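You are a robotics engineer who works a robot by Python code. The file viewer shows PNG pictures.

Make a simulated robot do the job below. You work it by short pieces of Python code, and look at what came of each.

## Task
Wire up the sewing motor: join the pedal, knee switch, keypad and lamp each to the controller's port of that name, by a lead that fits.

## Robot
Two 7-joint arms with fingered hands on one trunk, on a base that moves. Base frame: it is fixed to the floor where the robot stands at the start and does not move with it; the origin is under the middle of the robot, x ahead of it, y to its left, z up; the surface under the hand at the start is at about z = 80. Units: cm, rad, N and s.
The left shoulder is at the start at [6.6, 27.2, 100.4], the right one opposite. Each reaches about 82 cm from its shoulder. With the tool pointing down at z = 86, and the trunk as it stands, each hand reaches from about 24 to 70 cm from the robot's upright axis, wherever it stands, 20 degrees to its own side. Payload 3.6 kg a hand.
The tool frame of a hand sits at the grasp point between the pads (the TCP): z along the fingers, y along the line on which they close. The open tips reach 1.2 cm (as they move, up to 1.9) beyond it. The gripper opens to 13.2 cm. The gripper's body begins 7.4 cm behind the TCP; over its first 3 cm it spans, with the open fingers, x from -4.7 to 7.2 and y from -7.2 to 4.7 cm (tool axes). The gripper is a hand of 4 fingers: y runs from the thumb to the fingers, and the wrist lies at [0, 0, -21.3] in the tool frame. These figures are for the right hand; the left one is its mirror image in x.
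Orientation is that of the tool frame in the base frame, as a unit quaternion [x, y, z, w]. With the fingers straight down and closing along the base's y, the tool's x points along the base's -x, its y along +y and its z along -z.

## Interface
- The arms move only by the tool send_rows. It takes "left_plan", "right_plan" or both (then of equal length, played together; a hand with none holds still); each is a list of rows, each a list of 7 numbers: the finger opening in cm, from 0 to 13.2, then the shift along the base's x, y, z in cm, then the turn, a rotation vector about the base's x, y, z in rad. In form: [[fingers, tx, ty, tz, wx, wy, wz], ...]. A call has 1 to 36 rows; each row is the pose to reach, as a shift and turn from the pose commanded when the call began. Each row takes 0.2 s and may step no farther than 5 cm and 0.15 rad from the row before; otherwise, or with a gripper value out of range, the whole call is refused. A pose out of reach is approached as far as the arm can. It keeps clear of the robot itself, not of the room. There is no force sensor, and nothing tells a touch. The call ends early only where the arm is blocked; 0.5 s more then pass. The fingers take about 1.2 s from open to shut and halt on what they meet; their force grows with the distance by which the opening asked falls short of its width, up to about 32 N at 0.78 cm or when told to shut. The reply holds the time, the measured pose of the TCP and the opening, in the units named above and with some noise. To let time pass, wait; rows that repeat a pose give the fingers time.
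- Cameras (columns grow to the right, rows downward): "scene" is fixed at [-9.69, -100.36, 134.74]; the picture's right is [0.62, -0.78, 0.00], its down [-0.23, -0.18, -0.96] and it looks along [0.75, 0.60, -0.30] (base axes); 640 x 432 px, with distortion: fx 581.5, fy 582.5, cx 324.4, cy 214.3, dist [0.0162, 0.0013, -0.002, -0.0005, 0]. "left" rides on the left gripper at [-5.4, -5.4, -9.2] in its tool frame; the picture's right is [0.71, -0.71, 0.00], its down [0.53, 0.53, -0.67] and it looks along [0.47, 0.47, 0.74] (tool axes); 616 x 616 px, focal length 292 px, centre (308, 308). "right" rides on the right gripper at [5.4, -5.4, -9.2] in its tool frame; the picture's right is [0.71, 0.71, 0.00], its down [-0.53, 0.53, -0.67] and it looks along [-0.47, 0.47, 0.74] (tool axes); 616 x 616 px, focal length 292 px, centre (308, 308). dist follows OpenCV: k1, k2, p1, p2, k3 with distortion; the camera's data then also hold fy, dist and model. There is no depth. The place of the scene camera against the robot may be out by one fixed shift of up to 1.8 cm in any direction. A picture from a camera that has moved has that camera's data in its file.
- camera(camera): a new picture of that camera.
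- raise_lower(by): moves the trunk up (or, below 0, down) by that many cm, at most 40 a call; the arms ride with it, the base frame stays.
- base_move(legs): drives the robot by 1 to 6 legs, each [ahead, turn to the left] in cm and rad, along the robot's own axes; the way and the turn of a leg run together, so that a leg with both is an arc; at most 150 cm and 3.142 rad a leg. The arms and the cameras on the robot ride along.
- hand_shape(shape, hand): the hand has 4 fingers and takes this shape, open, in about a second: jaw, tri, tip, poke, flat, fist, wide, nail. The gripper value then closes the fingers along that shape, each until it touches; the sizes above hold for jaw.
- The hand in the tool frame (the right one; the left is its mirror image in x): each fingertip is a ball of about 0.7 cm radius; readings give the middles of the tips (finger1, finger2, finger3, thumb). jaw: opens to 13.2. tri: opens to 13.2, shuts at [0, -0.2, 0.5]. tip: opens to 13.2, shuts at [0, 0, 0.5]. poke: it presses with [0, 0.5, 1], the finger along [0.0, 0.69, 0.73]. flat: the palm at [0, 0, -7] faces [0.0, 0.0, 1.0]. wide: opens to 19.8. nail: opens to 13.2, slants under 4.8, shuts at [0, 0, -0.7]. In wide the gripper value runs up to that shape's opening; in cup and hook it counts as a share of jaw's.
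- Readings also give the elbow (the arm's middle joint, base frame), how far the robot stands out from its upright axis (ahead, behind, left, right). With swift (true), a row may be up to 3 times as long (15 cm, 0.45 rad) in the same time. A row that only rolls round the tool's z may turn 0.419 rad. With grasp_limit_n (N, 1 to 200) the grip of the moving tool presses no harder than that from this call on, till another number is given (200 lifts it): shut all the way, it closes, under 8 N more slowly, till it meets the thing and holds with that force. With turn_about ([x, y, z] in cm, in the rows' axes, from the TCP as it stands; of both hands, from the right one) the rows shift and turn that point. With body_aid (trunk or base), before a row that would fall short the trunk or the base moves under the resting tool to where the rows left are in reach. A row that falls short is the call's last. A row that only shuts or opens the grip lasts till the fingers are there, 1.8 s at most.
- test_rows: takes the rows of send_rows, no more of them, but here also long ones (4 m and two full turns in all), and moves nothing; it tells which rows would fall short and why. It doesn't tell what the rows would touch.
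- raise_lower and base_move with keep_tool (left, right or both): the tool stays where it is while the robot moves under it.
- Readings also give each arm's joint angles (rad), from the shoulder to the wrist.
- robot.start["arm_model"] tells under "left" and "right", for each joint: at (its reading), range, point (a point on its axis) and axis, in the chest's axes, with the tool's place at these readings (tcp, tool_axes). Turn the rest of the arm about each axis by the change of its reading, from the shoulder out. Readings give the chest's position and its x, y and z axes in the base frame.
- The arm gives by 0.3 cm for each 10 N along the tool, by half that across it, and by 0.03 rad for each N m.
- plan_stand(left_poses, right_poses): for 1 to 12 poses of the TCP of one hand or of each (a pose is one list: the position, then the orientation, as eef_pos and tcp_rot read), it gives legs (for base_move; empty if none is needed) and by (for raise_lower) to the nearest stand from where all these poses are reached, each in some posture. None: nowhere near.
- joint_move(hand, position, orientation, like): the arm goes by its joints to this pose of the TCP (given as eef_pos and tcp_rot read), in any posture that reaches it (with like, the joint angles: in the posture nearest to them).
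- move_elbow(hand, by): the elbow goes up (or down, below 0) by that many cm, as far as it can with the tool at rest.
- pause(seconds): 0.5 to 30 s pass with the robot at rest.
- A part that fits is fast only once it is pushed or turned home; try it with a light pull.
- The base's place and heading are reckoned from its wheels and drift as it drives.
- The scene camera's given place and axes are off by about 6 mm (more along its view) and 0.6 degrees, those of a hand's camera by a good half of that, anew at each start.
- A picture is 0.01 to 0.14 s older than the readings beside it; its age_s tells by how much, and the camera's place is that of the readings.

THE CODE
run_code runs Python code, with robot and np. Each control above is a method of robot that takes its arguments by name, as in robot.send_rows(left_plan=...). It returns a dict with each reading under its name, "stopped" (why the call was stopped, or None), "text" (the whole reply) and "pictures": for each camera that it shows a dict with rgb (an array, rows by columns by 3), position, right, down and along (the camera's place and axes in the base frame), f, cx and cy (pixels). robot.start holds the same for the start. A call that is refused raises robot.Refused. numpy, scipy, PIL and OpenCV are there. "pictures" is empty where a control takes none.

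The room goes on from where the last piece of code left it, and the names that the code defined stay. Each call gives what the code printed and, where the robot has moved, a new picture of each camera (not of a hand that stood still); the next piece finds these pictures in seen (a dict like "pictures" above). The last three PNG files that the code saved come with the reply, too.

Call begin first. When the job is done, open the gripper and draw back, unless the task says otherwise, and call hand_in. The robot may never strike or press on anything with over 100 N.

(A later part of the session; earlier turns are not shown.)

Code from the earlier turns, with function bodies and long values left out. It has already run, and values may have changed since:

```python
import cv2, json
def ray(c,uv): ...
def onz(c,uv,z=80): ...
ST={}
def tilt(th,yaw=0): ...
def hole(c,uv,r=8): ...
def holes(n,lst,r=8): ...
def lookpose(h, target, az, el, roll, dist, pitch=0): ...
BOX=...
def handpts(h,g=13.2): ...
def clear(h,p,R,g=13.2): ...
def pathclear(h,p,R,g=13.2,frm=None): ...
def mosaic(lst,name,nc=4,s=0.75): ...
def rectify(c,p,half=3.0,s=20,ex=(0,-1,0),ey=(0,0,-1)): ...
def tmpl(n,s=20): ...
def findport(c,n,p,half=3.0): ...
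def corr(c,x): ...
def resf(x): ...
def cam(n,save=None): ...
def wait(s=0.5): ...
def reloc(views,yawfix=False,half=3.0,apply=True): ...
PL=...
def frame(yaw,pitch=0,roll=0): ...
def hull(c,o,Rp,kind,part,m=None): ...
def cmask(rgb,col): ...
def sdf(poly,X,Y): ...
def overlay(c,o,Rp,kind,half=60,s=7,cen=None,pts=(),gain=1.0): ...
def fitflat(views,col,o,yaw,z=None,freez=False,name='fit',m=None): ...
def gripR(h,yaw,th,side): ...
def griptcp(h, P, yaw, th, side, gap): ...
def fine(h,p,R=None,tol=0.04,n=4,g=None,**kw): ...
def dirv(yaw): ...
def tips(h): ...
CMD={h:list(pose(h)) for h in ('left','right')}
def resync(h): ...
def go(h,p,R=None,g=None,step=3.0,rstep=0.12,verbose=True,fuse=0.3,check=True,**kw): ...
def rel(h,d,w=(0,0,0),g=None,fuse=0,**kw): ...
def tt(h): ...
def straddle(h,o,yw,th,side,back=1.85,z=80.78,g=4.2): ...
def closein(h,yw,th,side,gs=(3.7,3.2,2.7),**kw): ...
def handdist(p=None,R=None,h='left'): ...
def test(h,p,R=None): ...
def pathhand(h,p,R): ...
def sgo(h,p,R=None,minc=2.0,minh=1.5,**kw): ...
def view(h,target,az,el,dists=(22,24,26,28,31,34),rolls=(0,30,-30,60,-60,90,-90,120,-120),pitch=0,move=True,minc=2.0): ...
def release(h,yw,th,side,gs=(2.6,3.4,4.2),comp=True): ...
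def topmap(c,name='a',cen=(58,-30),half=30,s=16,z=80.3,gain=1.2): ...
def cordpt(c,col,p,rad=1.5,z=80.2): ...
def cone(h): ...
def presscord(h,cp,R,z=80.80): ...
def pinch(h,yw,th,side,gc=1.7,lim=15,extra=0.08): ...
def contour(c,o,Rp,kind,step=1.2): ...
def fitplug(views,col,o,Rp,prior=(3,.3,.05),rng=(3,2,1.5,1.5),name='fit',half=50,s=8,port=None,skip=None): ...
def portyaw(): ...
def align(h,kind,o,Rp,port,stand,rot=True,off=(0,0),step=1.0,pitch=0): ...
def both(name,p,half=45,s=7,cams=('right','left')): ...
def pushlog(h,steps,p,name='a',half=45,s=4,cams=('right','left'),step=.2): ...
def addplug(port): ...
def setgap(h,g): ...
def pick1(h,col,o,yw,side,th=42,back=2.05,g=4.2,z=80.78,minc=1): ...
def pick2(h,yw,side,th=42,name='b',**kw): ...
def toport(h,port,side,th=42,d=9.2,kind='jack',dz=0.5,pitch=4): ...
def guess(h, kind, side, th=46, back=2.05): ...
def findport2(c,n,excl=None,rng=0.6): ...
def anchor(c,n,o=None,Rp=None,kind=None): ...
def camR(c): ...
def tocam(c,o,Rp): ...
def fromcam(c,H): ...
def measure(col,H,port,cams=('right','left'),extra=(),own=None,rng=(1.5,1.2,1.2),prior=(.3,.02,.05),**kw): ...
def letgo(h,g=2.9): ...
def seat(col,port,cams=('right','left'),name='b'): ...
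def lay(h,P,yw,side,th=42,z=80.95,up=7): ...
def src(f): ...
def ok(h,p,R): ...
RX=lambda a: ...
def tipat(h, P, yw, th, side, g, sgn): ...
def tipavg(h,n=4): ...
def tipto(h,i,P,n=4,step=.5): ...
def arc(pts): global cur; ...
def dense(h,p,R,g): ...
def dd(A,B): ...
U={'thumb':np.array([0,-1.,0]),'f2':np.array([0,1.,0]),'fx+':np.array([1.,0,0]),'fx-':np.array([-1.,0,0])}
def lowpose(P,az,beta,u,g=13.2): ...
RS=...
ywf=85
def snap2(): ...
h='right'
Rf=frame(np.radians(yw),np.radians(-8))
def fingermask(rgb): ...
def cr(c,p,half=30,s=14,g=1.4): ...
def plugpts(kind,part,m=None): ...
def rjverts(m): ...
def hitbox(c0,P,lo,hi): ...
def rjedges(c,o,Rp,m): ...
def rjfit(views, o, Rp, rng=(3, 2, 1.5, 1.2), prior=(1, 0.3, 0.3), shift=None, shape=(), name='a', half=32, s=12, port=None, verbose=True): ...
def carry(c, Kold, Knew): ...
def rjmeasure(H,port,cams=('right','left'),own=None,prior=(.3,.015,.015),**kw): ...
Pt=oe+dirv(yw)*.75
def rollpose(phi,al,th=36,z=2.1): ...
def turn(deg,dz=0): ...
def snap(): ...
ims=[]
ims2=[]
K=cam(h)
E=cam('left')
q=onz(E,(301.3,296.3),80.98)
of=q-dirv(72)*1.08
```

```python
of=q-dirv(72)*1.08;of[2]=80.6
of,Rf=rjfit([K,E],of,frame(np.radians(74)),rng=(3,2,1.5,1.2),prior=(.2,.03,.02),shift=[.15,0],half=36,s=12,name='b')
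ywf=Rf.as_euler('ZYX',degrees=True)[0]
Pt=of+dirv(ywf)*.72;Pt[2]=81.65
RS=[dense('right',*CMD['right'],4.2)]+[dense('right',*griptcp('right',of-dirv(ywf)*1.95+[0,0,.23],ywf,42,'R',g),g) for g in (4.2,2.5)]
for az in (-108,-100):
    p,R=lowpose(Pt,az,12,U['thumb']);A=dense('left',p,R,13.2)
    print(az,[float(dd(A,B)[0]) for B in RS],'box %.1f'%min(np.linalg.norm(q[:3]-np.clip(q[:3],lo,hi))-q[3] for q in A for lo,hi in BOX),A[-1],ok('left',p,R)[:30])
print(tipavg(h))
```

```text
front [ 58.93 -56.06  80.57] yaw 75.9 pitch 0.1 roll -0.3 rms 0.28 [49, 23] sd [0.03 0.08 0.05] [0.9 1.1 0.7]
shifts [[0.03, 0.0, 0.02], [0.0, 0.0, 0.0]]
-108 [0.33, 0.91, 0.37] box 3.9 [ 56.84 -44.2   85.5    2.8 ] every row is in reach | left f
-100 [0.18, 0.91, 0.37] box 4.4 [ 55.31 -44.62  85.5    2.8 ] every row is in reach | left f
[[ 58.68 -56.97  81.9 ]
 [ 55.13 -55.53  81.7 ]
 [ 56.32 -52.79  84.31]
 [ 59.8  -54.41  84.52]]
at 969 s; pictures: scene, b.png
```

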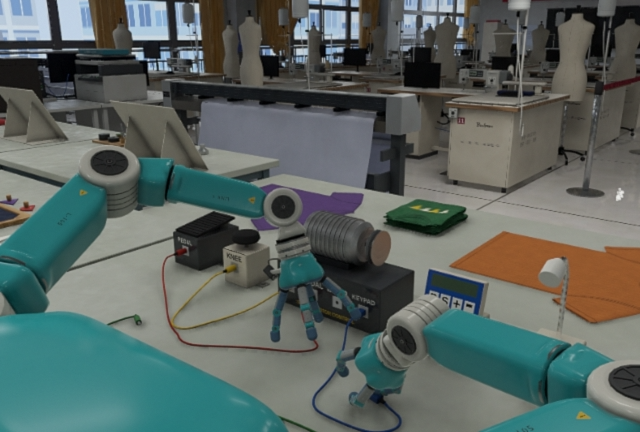

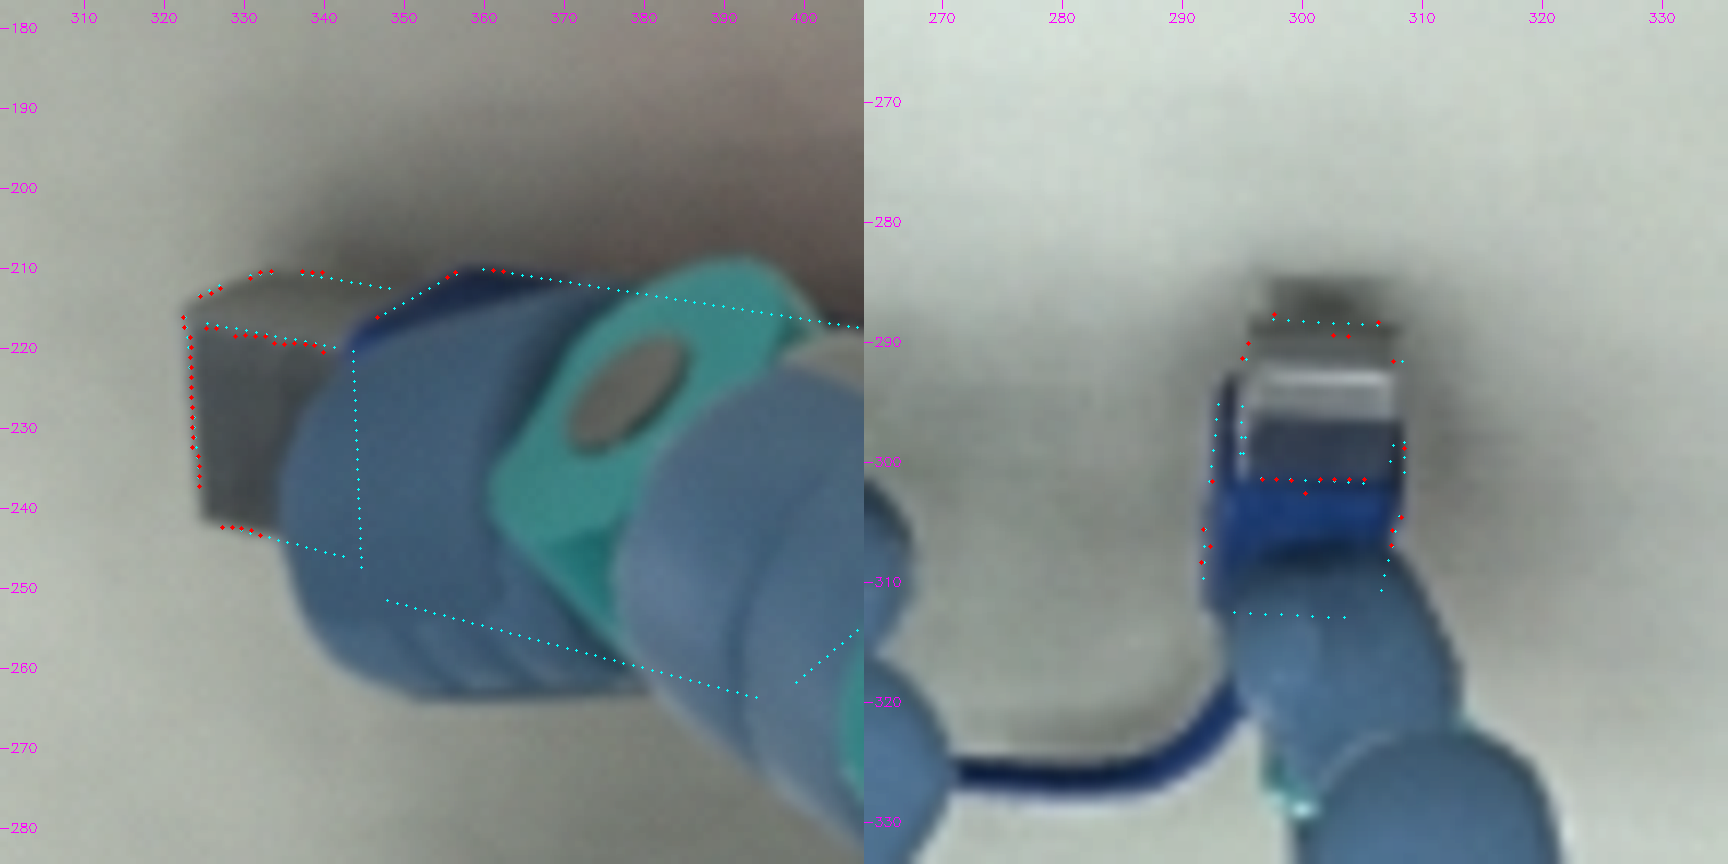

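```python
Pt=of+dirv(ywf)*.78;Pt[2]=81.65
p,R=lowpose(Pt+dirv(ywf)*5+[0,0,3],-106,12,U['thumb'])
print(clear('left',p,R),pathclear('left',p,R,13.2),pathhand('left',p,R))
assert sgo('left',p,R,minc=1,minh=1)
p,R=lowpose(Pt+dirv(ywf)*2.0+[0,0,.6],-106,12,U['thumb']);go('left',p,R,step=1)
tipto('left',3,[Pt[0],Pt[1],82.1],step=.5)
ims=[];K,E=snap2()
print(tipavg('left')[3],Pt)
mosaic([overlay(K,of,Rf,'rj',half=70,s=6,pts=tips('left'),gain=1.3),overlay(E,of,Rf,'rj',half=70,s=6,gain=1.3)],'a',2,1)
```

```text
3.7500000000000058 -0.06228182228665169 2.149470153739234
SKIP left [ 60.05 -51.44  91.89] every row is in reach -0.06228182228665169 2.149470153739234
Traceback (most recent call last):
  File "code157", line 4, in <module>
    assert sgo('left',p,R,minc=1,minh=1)
           ~~~^^^^^^^^^^^^^^^^^^^^^^^^^^
AssertionError
at 969 s; pictures: scene
```

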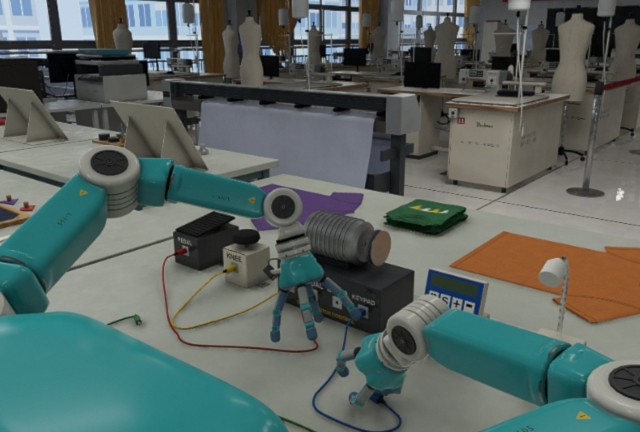

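```python
rel('left',[-2,0,6],step=2,verbose=False)
p,R=lowpose(Pt+dirv(ywf)*5+[0,0,3],-106,12,U['thumb'])
assert sgo('left',p,R,minc=1,minh=1)
p,R=lowpose(Pt+dirv(ywf)*2.0+[0,0,.6],-106,12,U['thumb']);go('left',p,R,step=1)
tipto('left',3,[Pt[0],Pt[1],82.1],step=.5)
ims=[];K,E=snap2()
print(tipavg('left')[3],Pt)
mosaic([overlay(K,of,Rf,'rj',half=70,s=6,pts=tips('left'),gain=1.3),overlay(E,of,Rf,'rj',half=70,s=6,gain=1.3)],'a',2,1)
```

```text
left at [ 60.08 -51.43  91.82] err [ 0.03  0.01 -0.07] rot err 0.006 gap 13.15 j [ 1.66  0.8  -1.5   1.33  0.02  0.99  1.49]
left at [ 59.23 -54.42  89.51] err [-0.09 -0.07  0.02] rot err 0.003 gap 13.15 j [ 1.63  0.73 -1.5   1.33  0.01  0.92  1.46]
[ 59.13 -55.13  82.14] [ 59.12 -55.3   81.65]
at 975 s; pictures: scene, left, a.png
```

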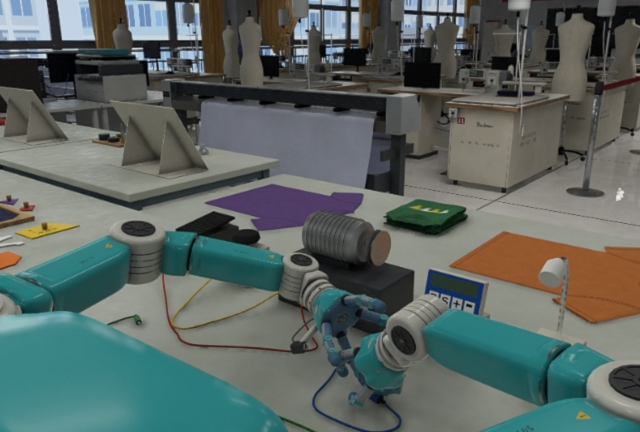

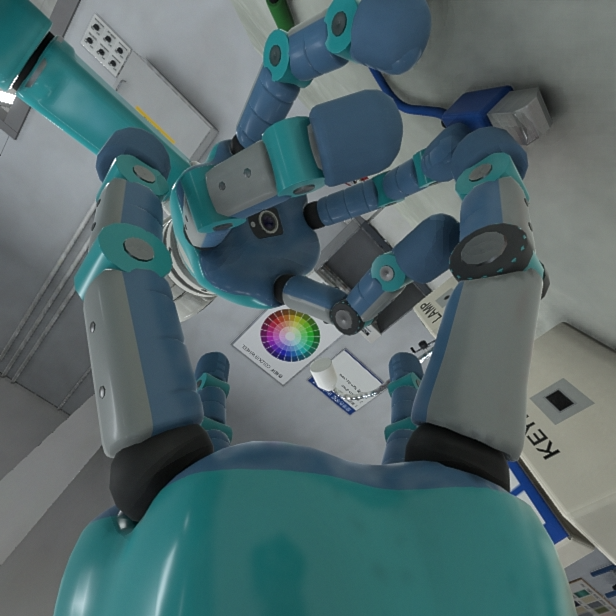

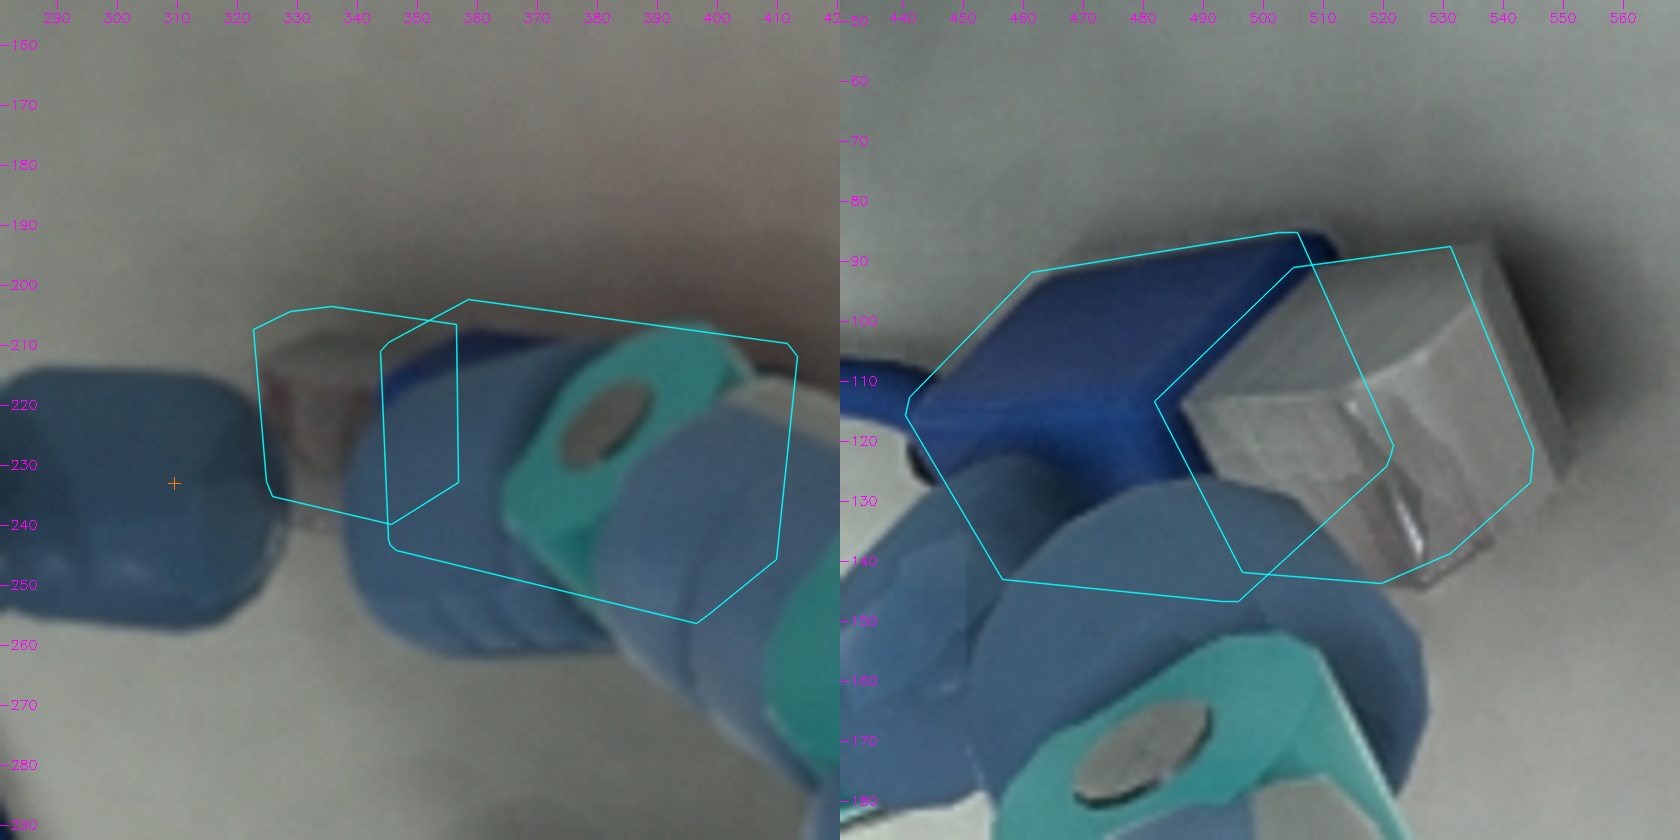

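```python
rel('left',-dirv(ywf)*.05+[0,0,-.55],step=.2,verbose=False)
ims=[];snap2()
rel('left',[0,0,-.2],step=.1,verbose=False);snap2();print(tipavg('left')[3],ST['left_fingertips'][3])
rel('right',-dirv(ywf)*.1+[0,0,.45],step=.15,verbose=False);K,E=snap2()
mosaic(ims[0::2]+ims[1::2],'a',3,1)
```

```text
[ 59.2  -55.26  81.64] [-0.01, -7.08, 0.62]
at 978 s; pictures: scene, right, left, a.png
```

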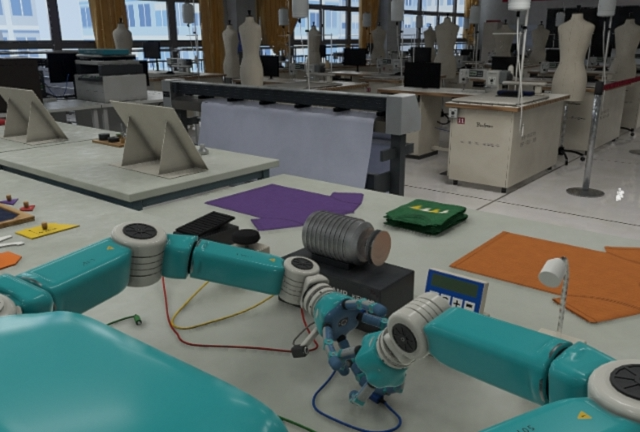

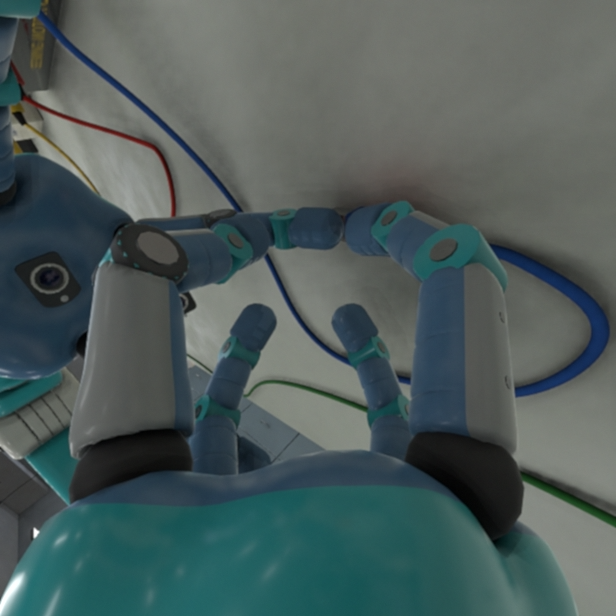

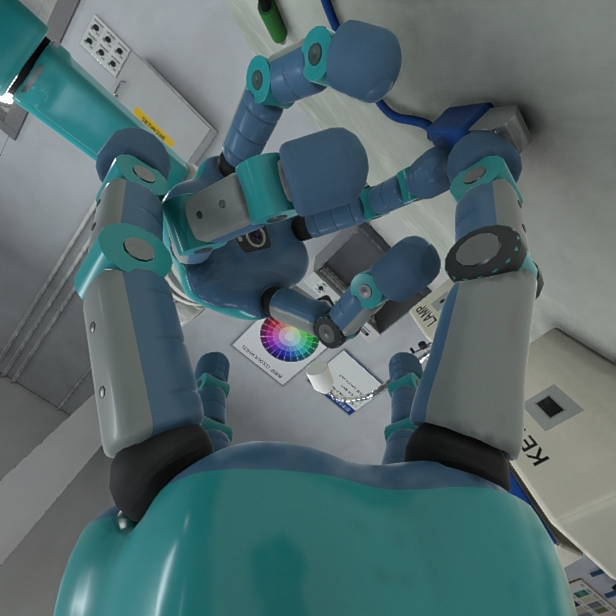

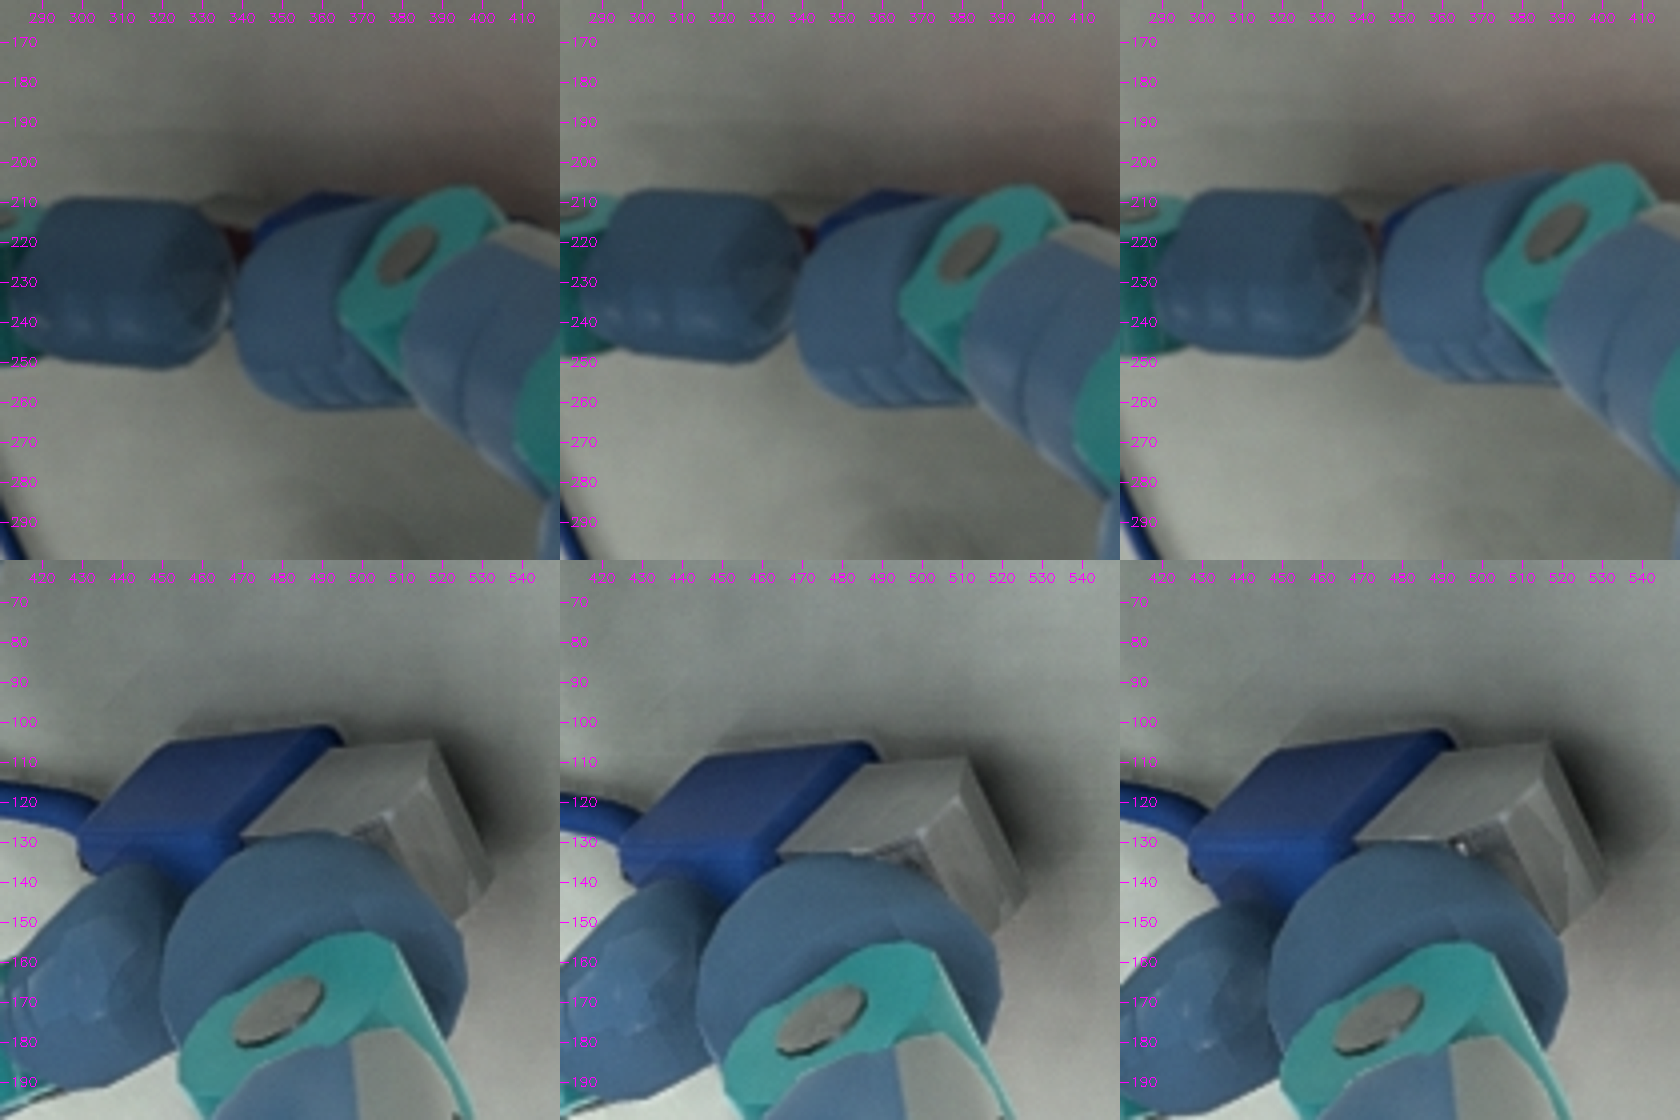

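```python
ims=[]
rel('right',-dirv(ywf)*.5+[0,0,.5],step=.25,verbose=False);snap2()
yw=ywf;P=of-dirv(yw)*1.85
for z in (82.7,81.6):
    p,R=griptcp(h,[P[0],P[1],z],yw,42,'R',4.2)
    print(dd(dense('left',*CMD['left'],13.2),dense(h,p,R,4.2)));go(h,p,R,step=.6,rstep=.05,verbose=False)
    K,E=snap2()
mosaic(ims[0::2]+ims[1::2],'a',3,1)
o,Rp=rjfit([K,E],of,frame(np.radians(yw),np.radians(-5)),rng=(4,3,2,1.5,1.2),prior=(.3,.1,.05),shift=[0,.2],half=36,s=12,name='b')
print(tipavg(h))
```

```text
(np.float64(0.98), 12, 48)
(np.float64(1.56), 38, 36)
front [ 58.97 -55.97  80.64] yaw 76.0 pitch -9.5 roll 0.8 rms 0.23 [70, 52] sd [0.03 0.05 0.05] [1.4 0.5 0.4]
shifts [[0.0, 0.0, 0.0], [-0.06, 0.64, 0.24]]
[[ 60.35 -58.39  81.45]
 [ 56.5  -57.4   81.4 ]
 [ 57.27 -54.52  84.02]
 [ 60.97 -55.58  84.19]]
at 982 s; pictures: scene, right, a.png, b.png
```

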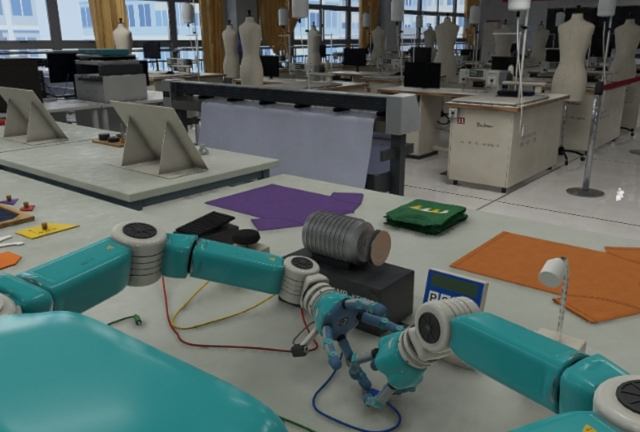

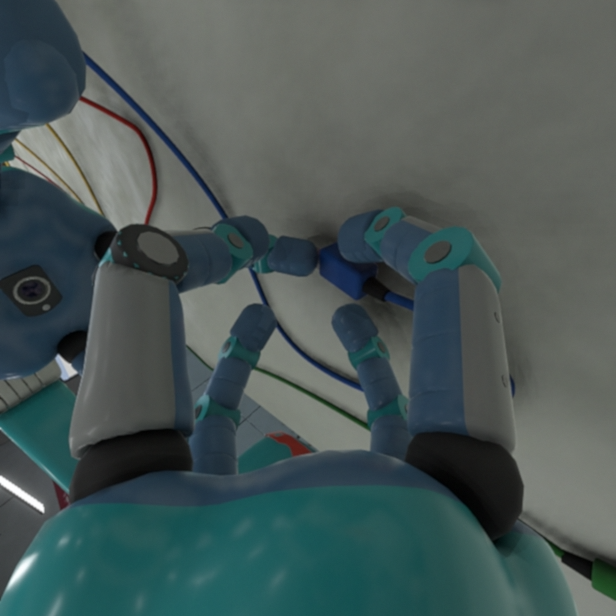

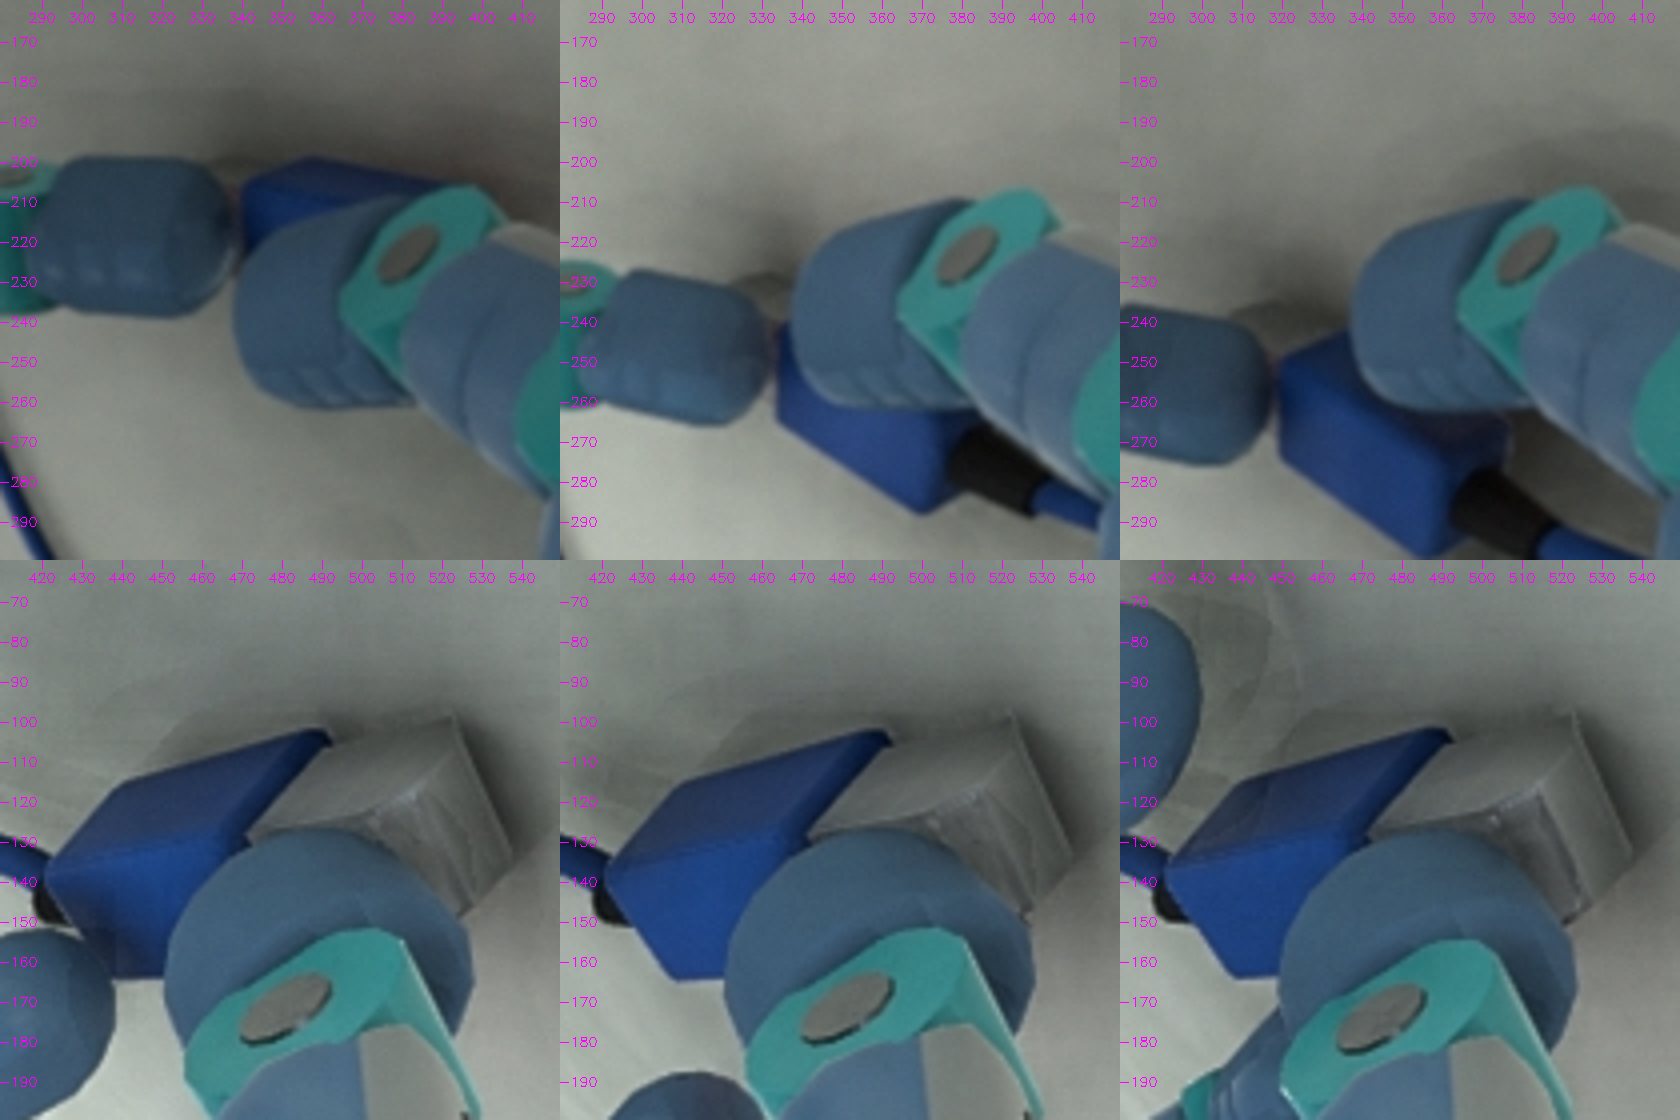

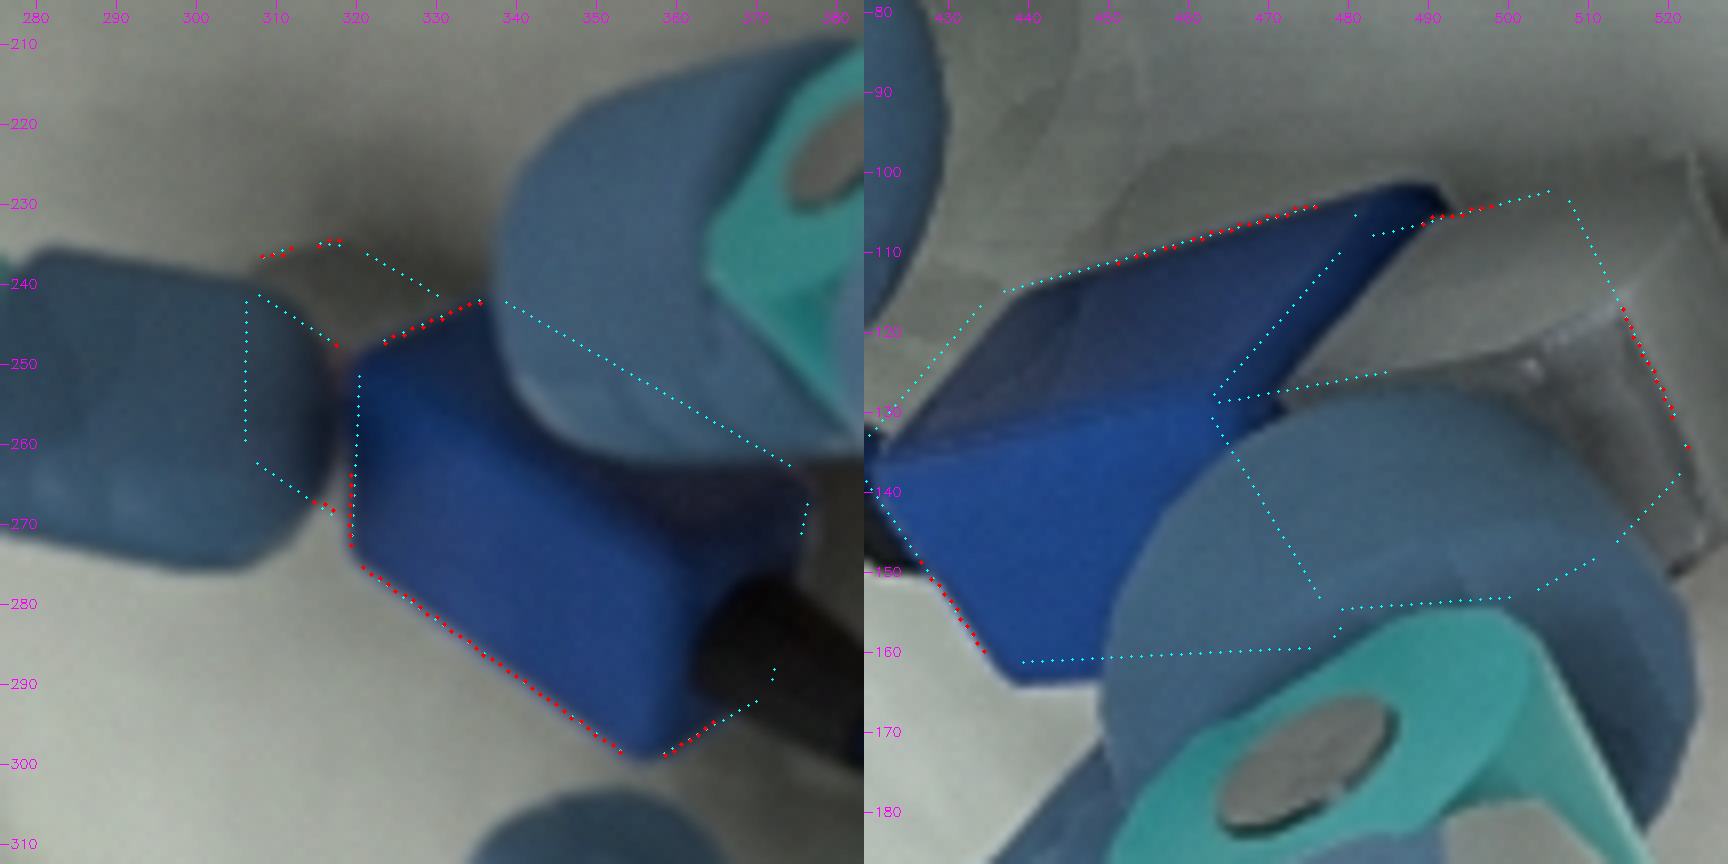

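```python
P=o-dirv(yw)*1.85
t=tipavg(h);rel(h,np.array([P[0],P[1],80.9])-t[:2].mean(0),step=.3,verbose=False)
ims=[];snap2()
pinch(h,yw,42,'R',gc=2.1,extra=0.0)
K,E=snap2();print(tipavg(h))
mosaic(ims[0::2]+ims[1::2],'a',2,1)
```

```text
pre [ 2.21  0.01  0.56 -0.02  2.32  0.52 -2.23 -0.01  0.5   0.04 -2.3   0.55] [80.9  80.9  83.07 83.02]
shut [ 1.6  -0.01  0.43  0.    1.53  0.42 -0.81 -0.01  0.5  -0.02 -0.13  0.31] [81.19 81.24 82.29 82.11] 0.59
[[ 59.75 -58.06  81.19]
 [ 57.6  -57.49  81.24]
 [ 58.42 -56.37  82.29]
 [ 58.92 -56.99  82.11]]
at 988 s; pictures: scene, right, a.png
```

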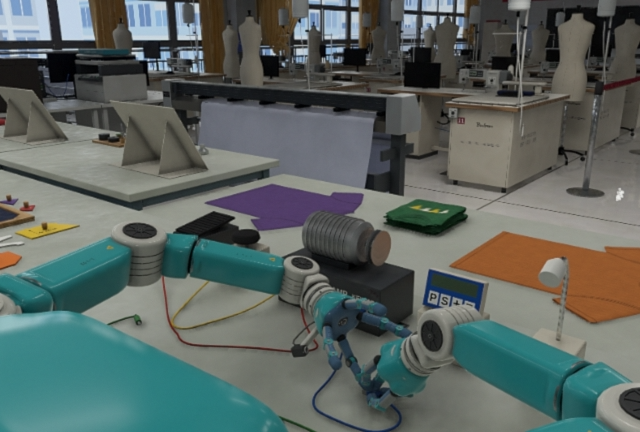

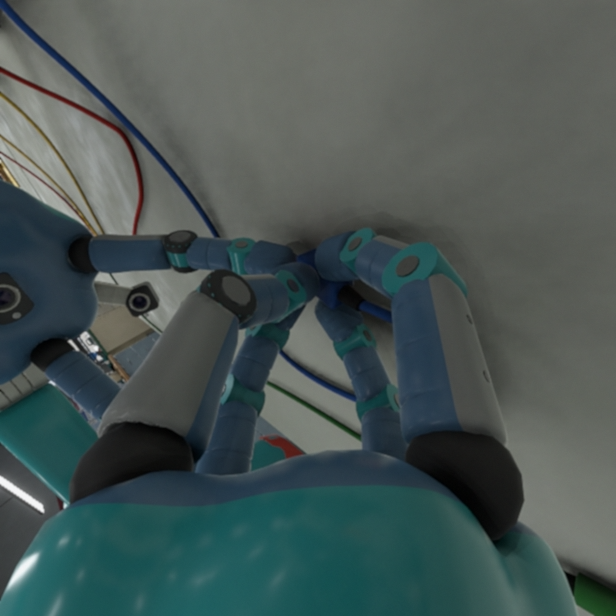

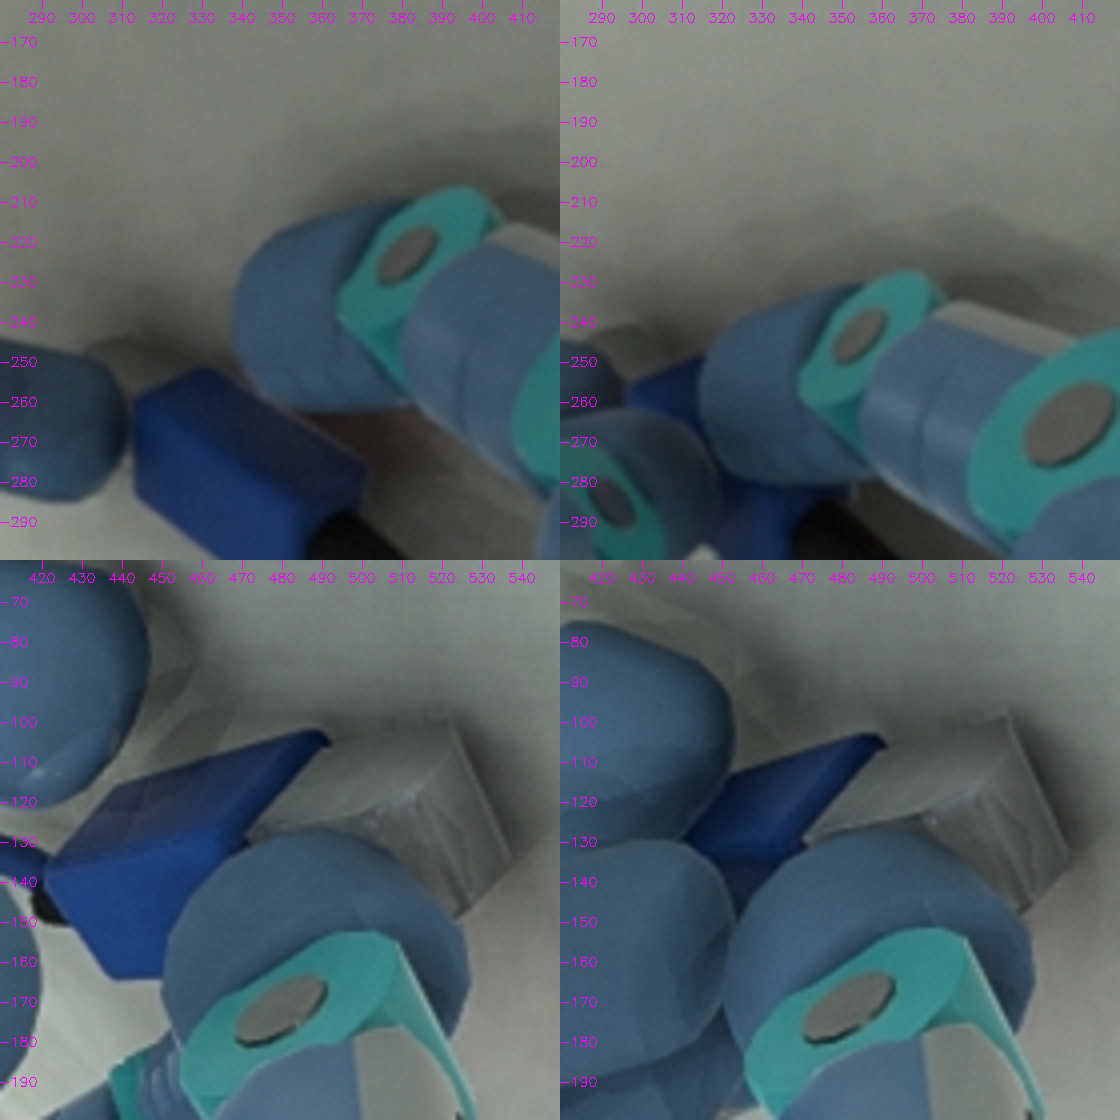

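```python
rel('left',dirv(yw)*.15+[0,0,.45],step=.2,verbose=False)
rel('left',dirv(yw)*2.5+[0,0,.8],step=.7,verbose=False)
rel('left',dirv(yw)*4+[0,0,3],step=1.5,verbose=False)
rel(h,[0,0,3],step=.8);print(tt(h))
Kl=cam(h);El=cam('left')
o2,Rp2=rjfit([Kl,El],o+[0,0,3],Rp,rng=(4,3,2,1.5,1.2),prior=(.3,.1,.05),shift=[0,.3],half=36,s=12,name='a')
```

```text
right at [ 58.8  -57.23  85.26] err [ 0.11 -0.03  0.04] rot err 0.004 gap 0.56 j [ 1.57  1.04 -1.26  1.89  1.78 -0.81 -2.53]
[ 1.6   0.01  0.42  0.    1.53  0.42 -0.81  0.02  0.48 -0.04 -0.04  0.29]
front [ 59.26 -56.09  83.71] yaw 76.4 pitch -17.4 roll 0.9 rms 0.33 [51, 12] sd [0.06 0.11 0.1 ] [1.4 1.  0.8]
shifts [[0.0, 0.0, 0.0], [0.34, 0.03, -0.11]]
at 993 s; pictures: scene, right, left, a.png
```

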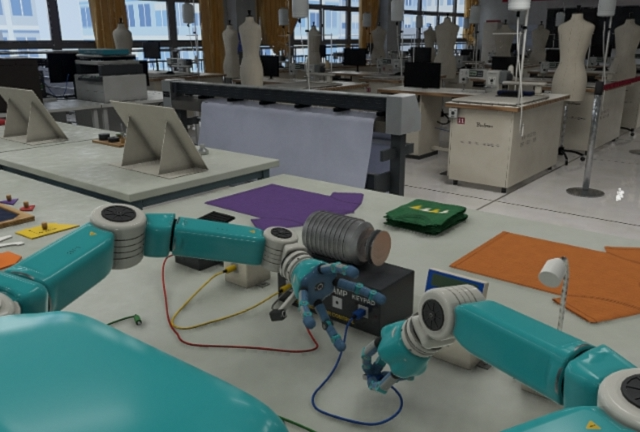

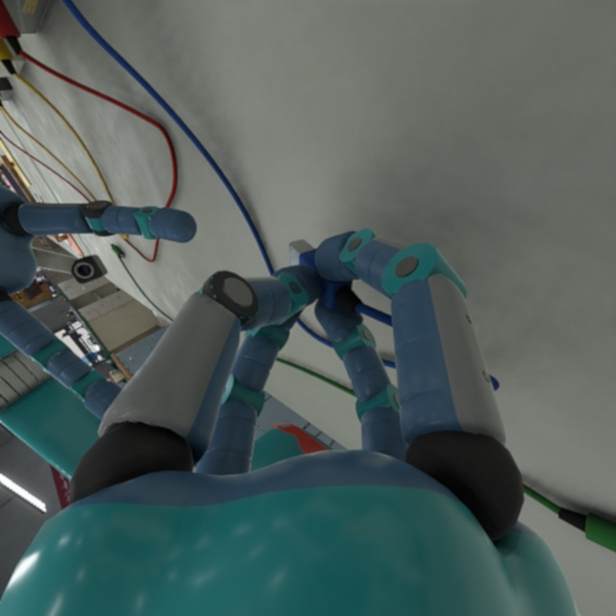

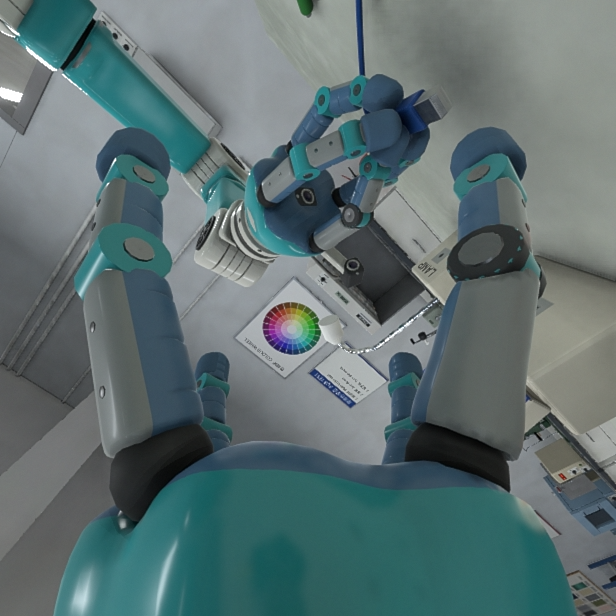

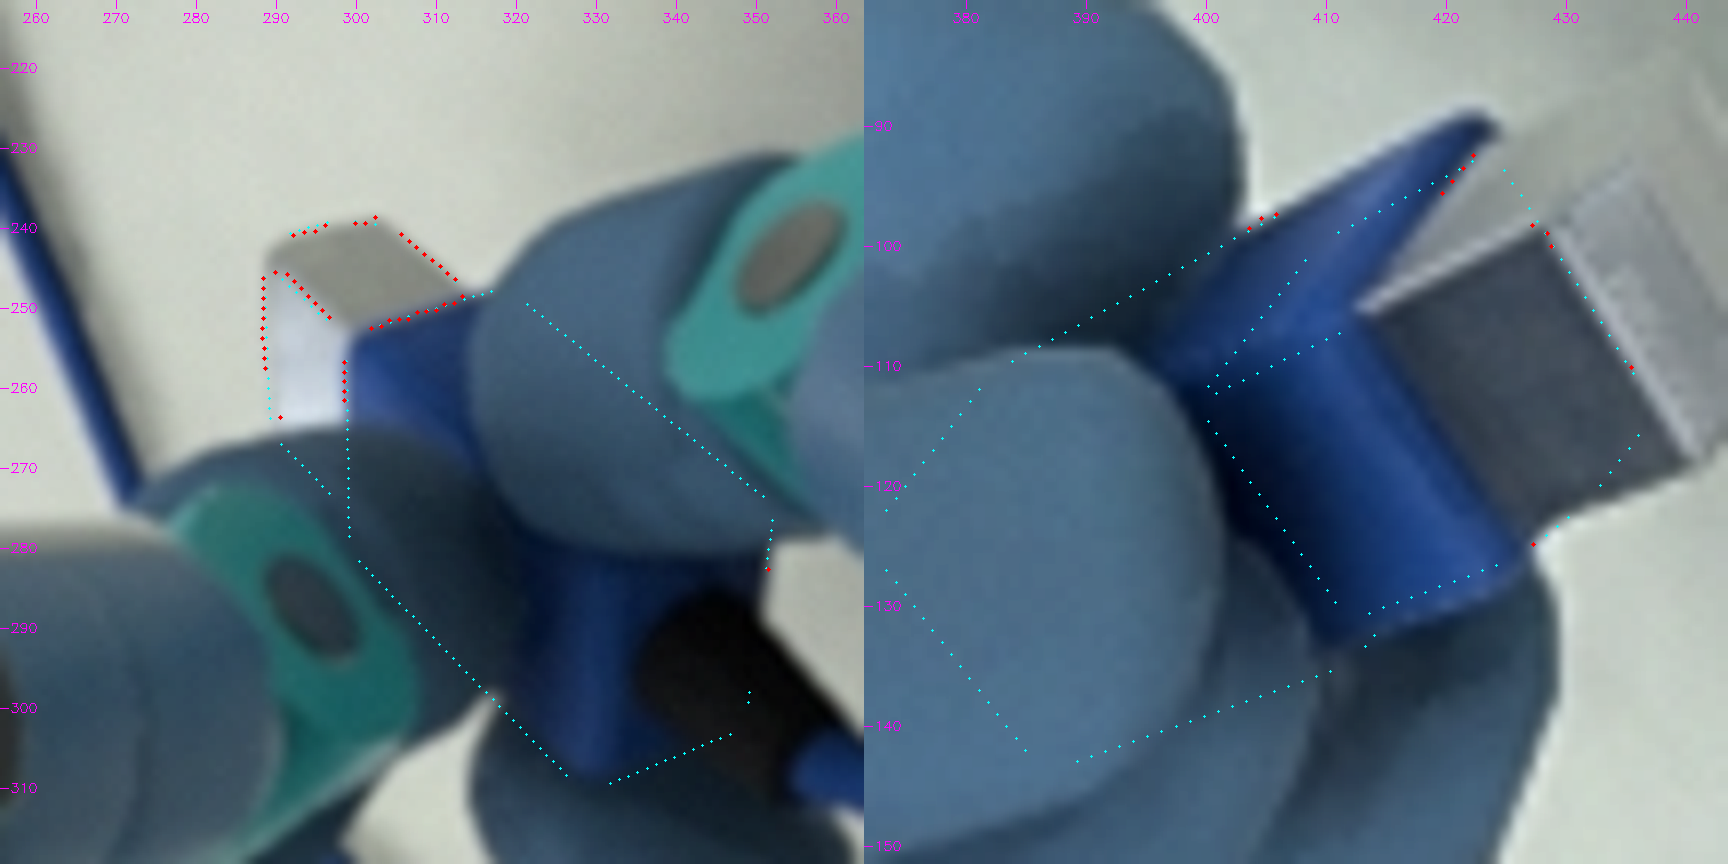

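```python
def shiftto(c,P,uv):
    oo,d=ray(c,uv);q=P-oo;c=dict(c);c['position']=c['position']+q-d*np.dot(q,d);return c
m=PL['rj'];xf=m['pl']-m['cl']
El2=shiftto(El,o2+Rp2.apply([xf,m['pw'],m['ph']]),(428,98.3))
o2,Rp2=rjfit([Kl,El2],o2,Rp2,rng=(3,2,1.5,1.2),prior=(.2,.1,.05),shift=[0,.3],half=36,s=12,name=None)
El2=rjfit.views[1]
H=tocam(Kl,o2,Rp2)
rel('left',[-2,8,4],step=2,verbose=False)
toport(h,'dKEY','R',d=13,pitch=17)
K2=cam(h);o,Rp=fromcam(K2,H);print(o,Rp.as_euler('ZYX',degrees=True))
E2=view('left',o,-100,32,dists=(20,22,24,26),minc=1.4)
E3=view('left',o,-85,20,dists=(22,25,28),minc=1.4)
vv=[K2,carry(El2,Kl,K2)]+[e for e in (E2,E3) if e is not None]
o,Rp=rjfit(vv,o,Rp,shift=[0,.2,.3,.3][:len(vv)],rng=(5,4,3,2,1.5,1.2),prior=(.2,.1,.1),half=36,s=12)
```

```text
front [ 59.27 -56.11  83.73] yaw 76.6 pitch -17.5 roll 1.4 rms 0.24 [49, 76] sd [0.04 0.07 0.07] [1.2 0.7 0.5]
shifts [[0.0, 0.0, 0.0], [0.03, -0.06, -0.03]]
right at [ 62.9  -60.24  86.06] err [ 0.09 -0.1  -0.02] rot err 0.006 gap 0.53 j [ 1.58  0.74 -1.29  2.13  0.53 -1.69 -0.66]
[ 64.38 -60.32  84.91] [0.01 0.56 0.69]
view 22 30 [ 66.11 -51.77  89.92]
view 25 30 [ 63.51 -47.96  89.02]
front [ 64.47 -60.24  84.76] yaw -0.3 pitch -1.6 roll -0.5 rms 0.20 [50, 71, 58, 43] sd [0.09 0.06 0.05] [0.9 0.7 0.5]
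shifts [[0.0, 0.0, 0.0], [0.08, 0.07, -0.16], [-0.25, -0.07, 0.11], [-0.23, -0.05, 0.14]]
at 1003 s; pictures: scene, right, left, a.png
```

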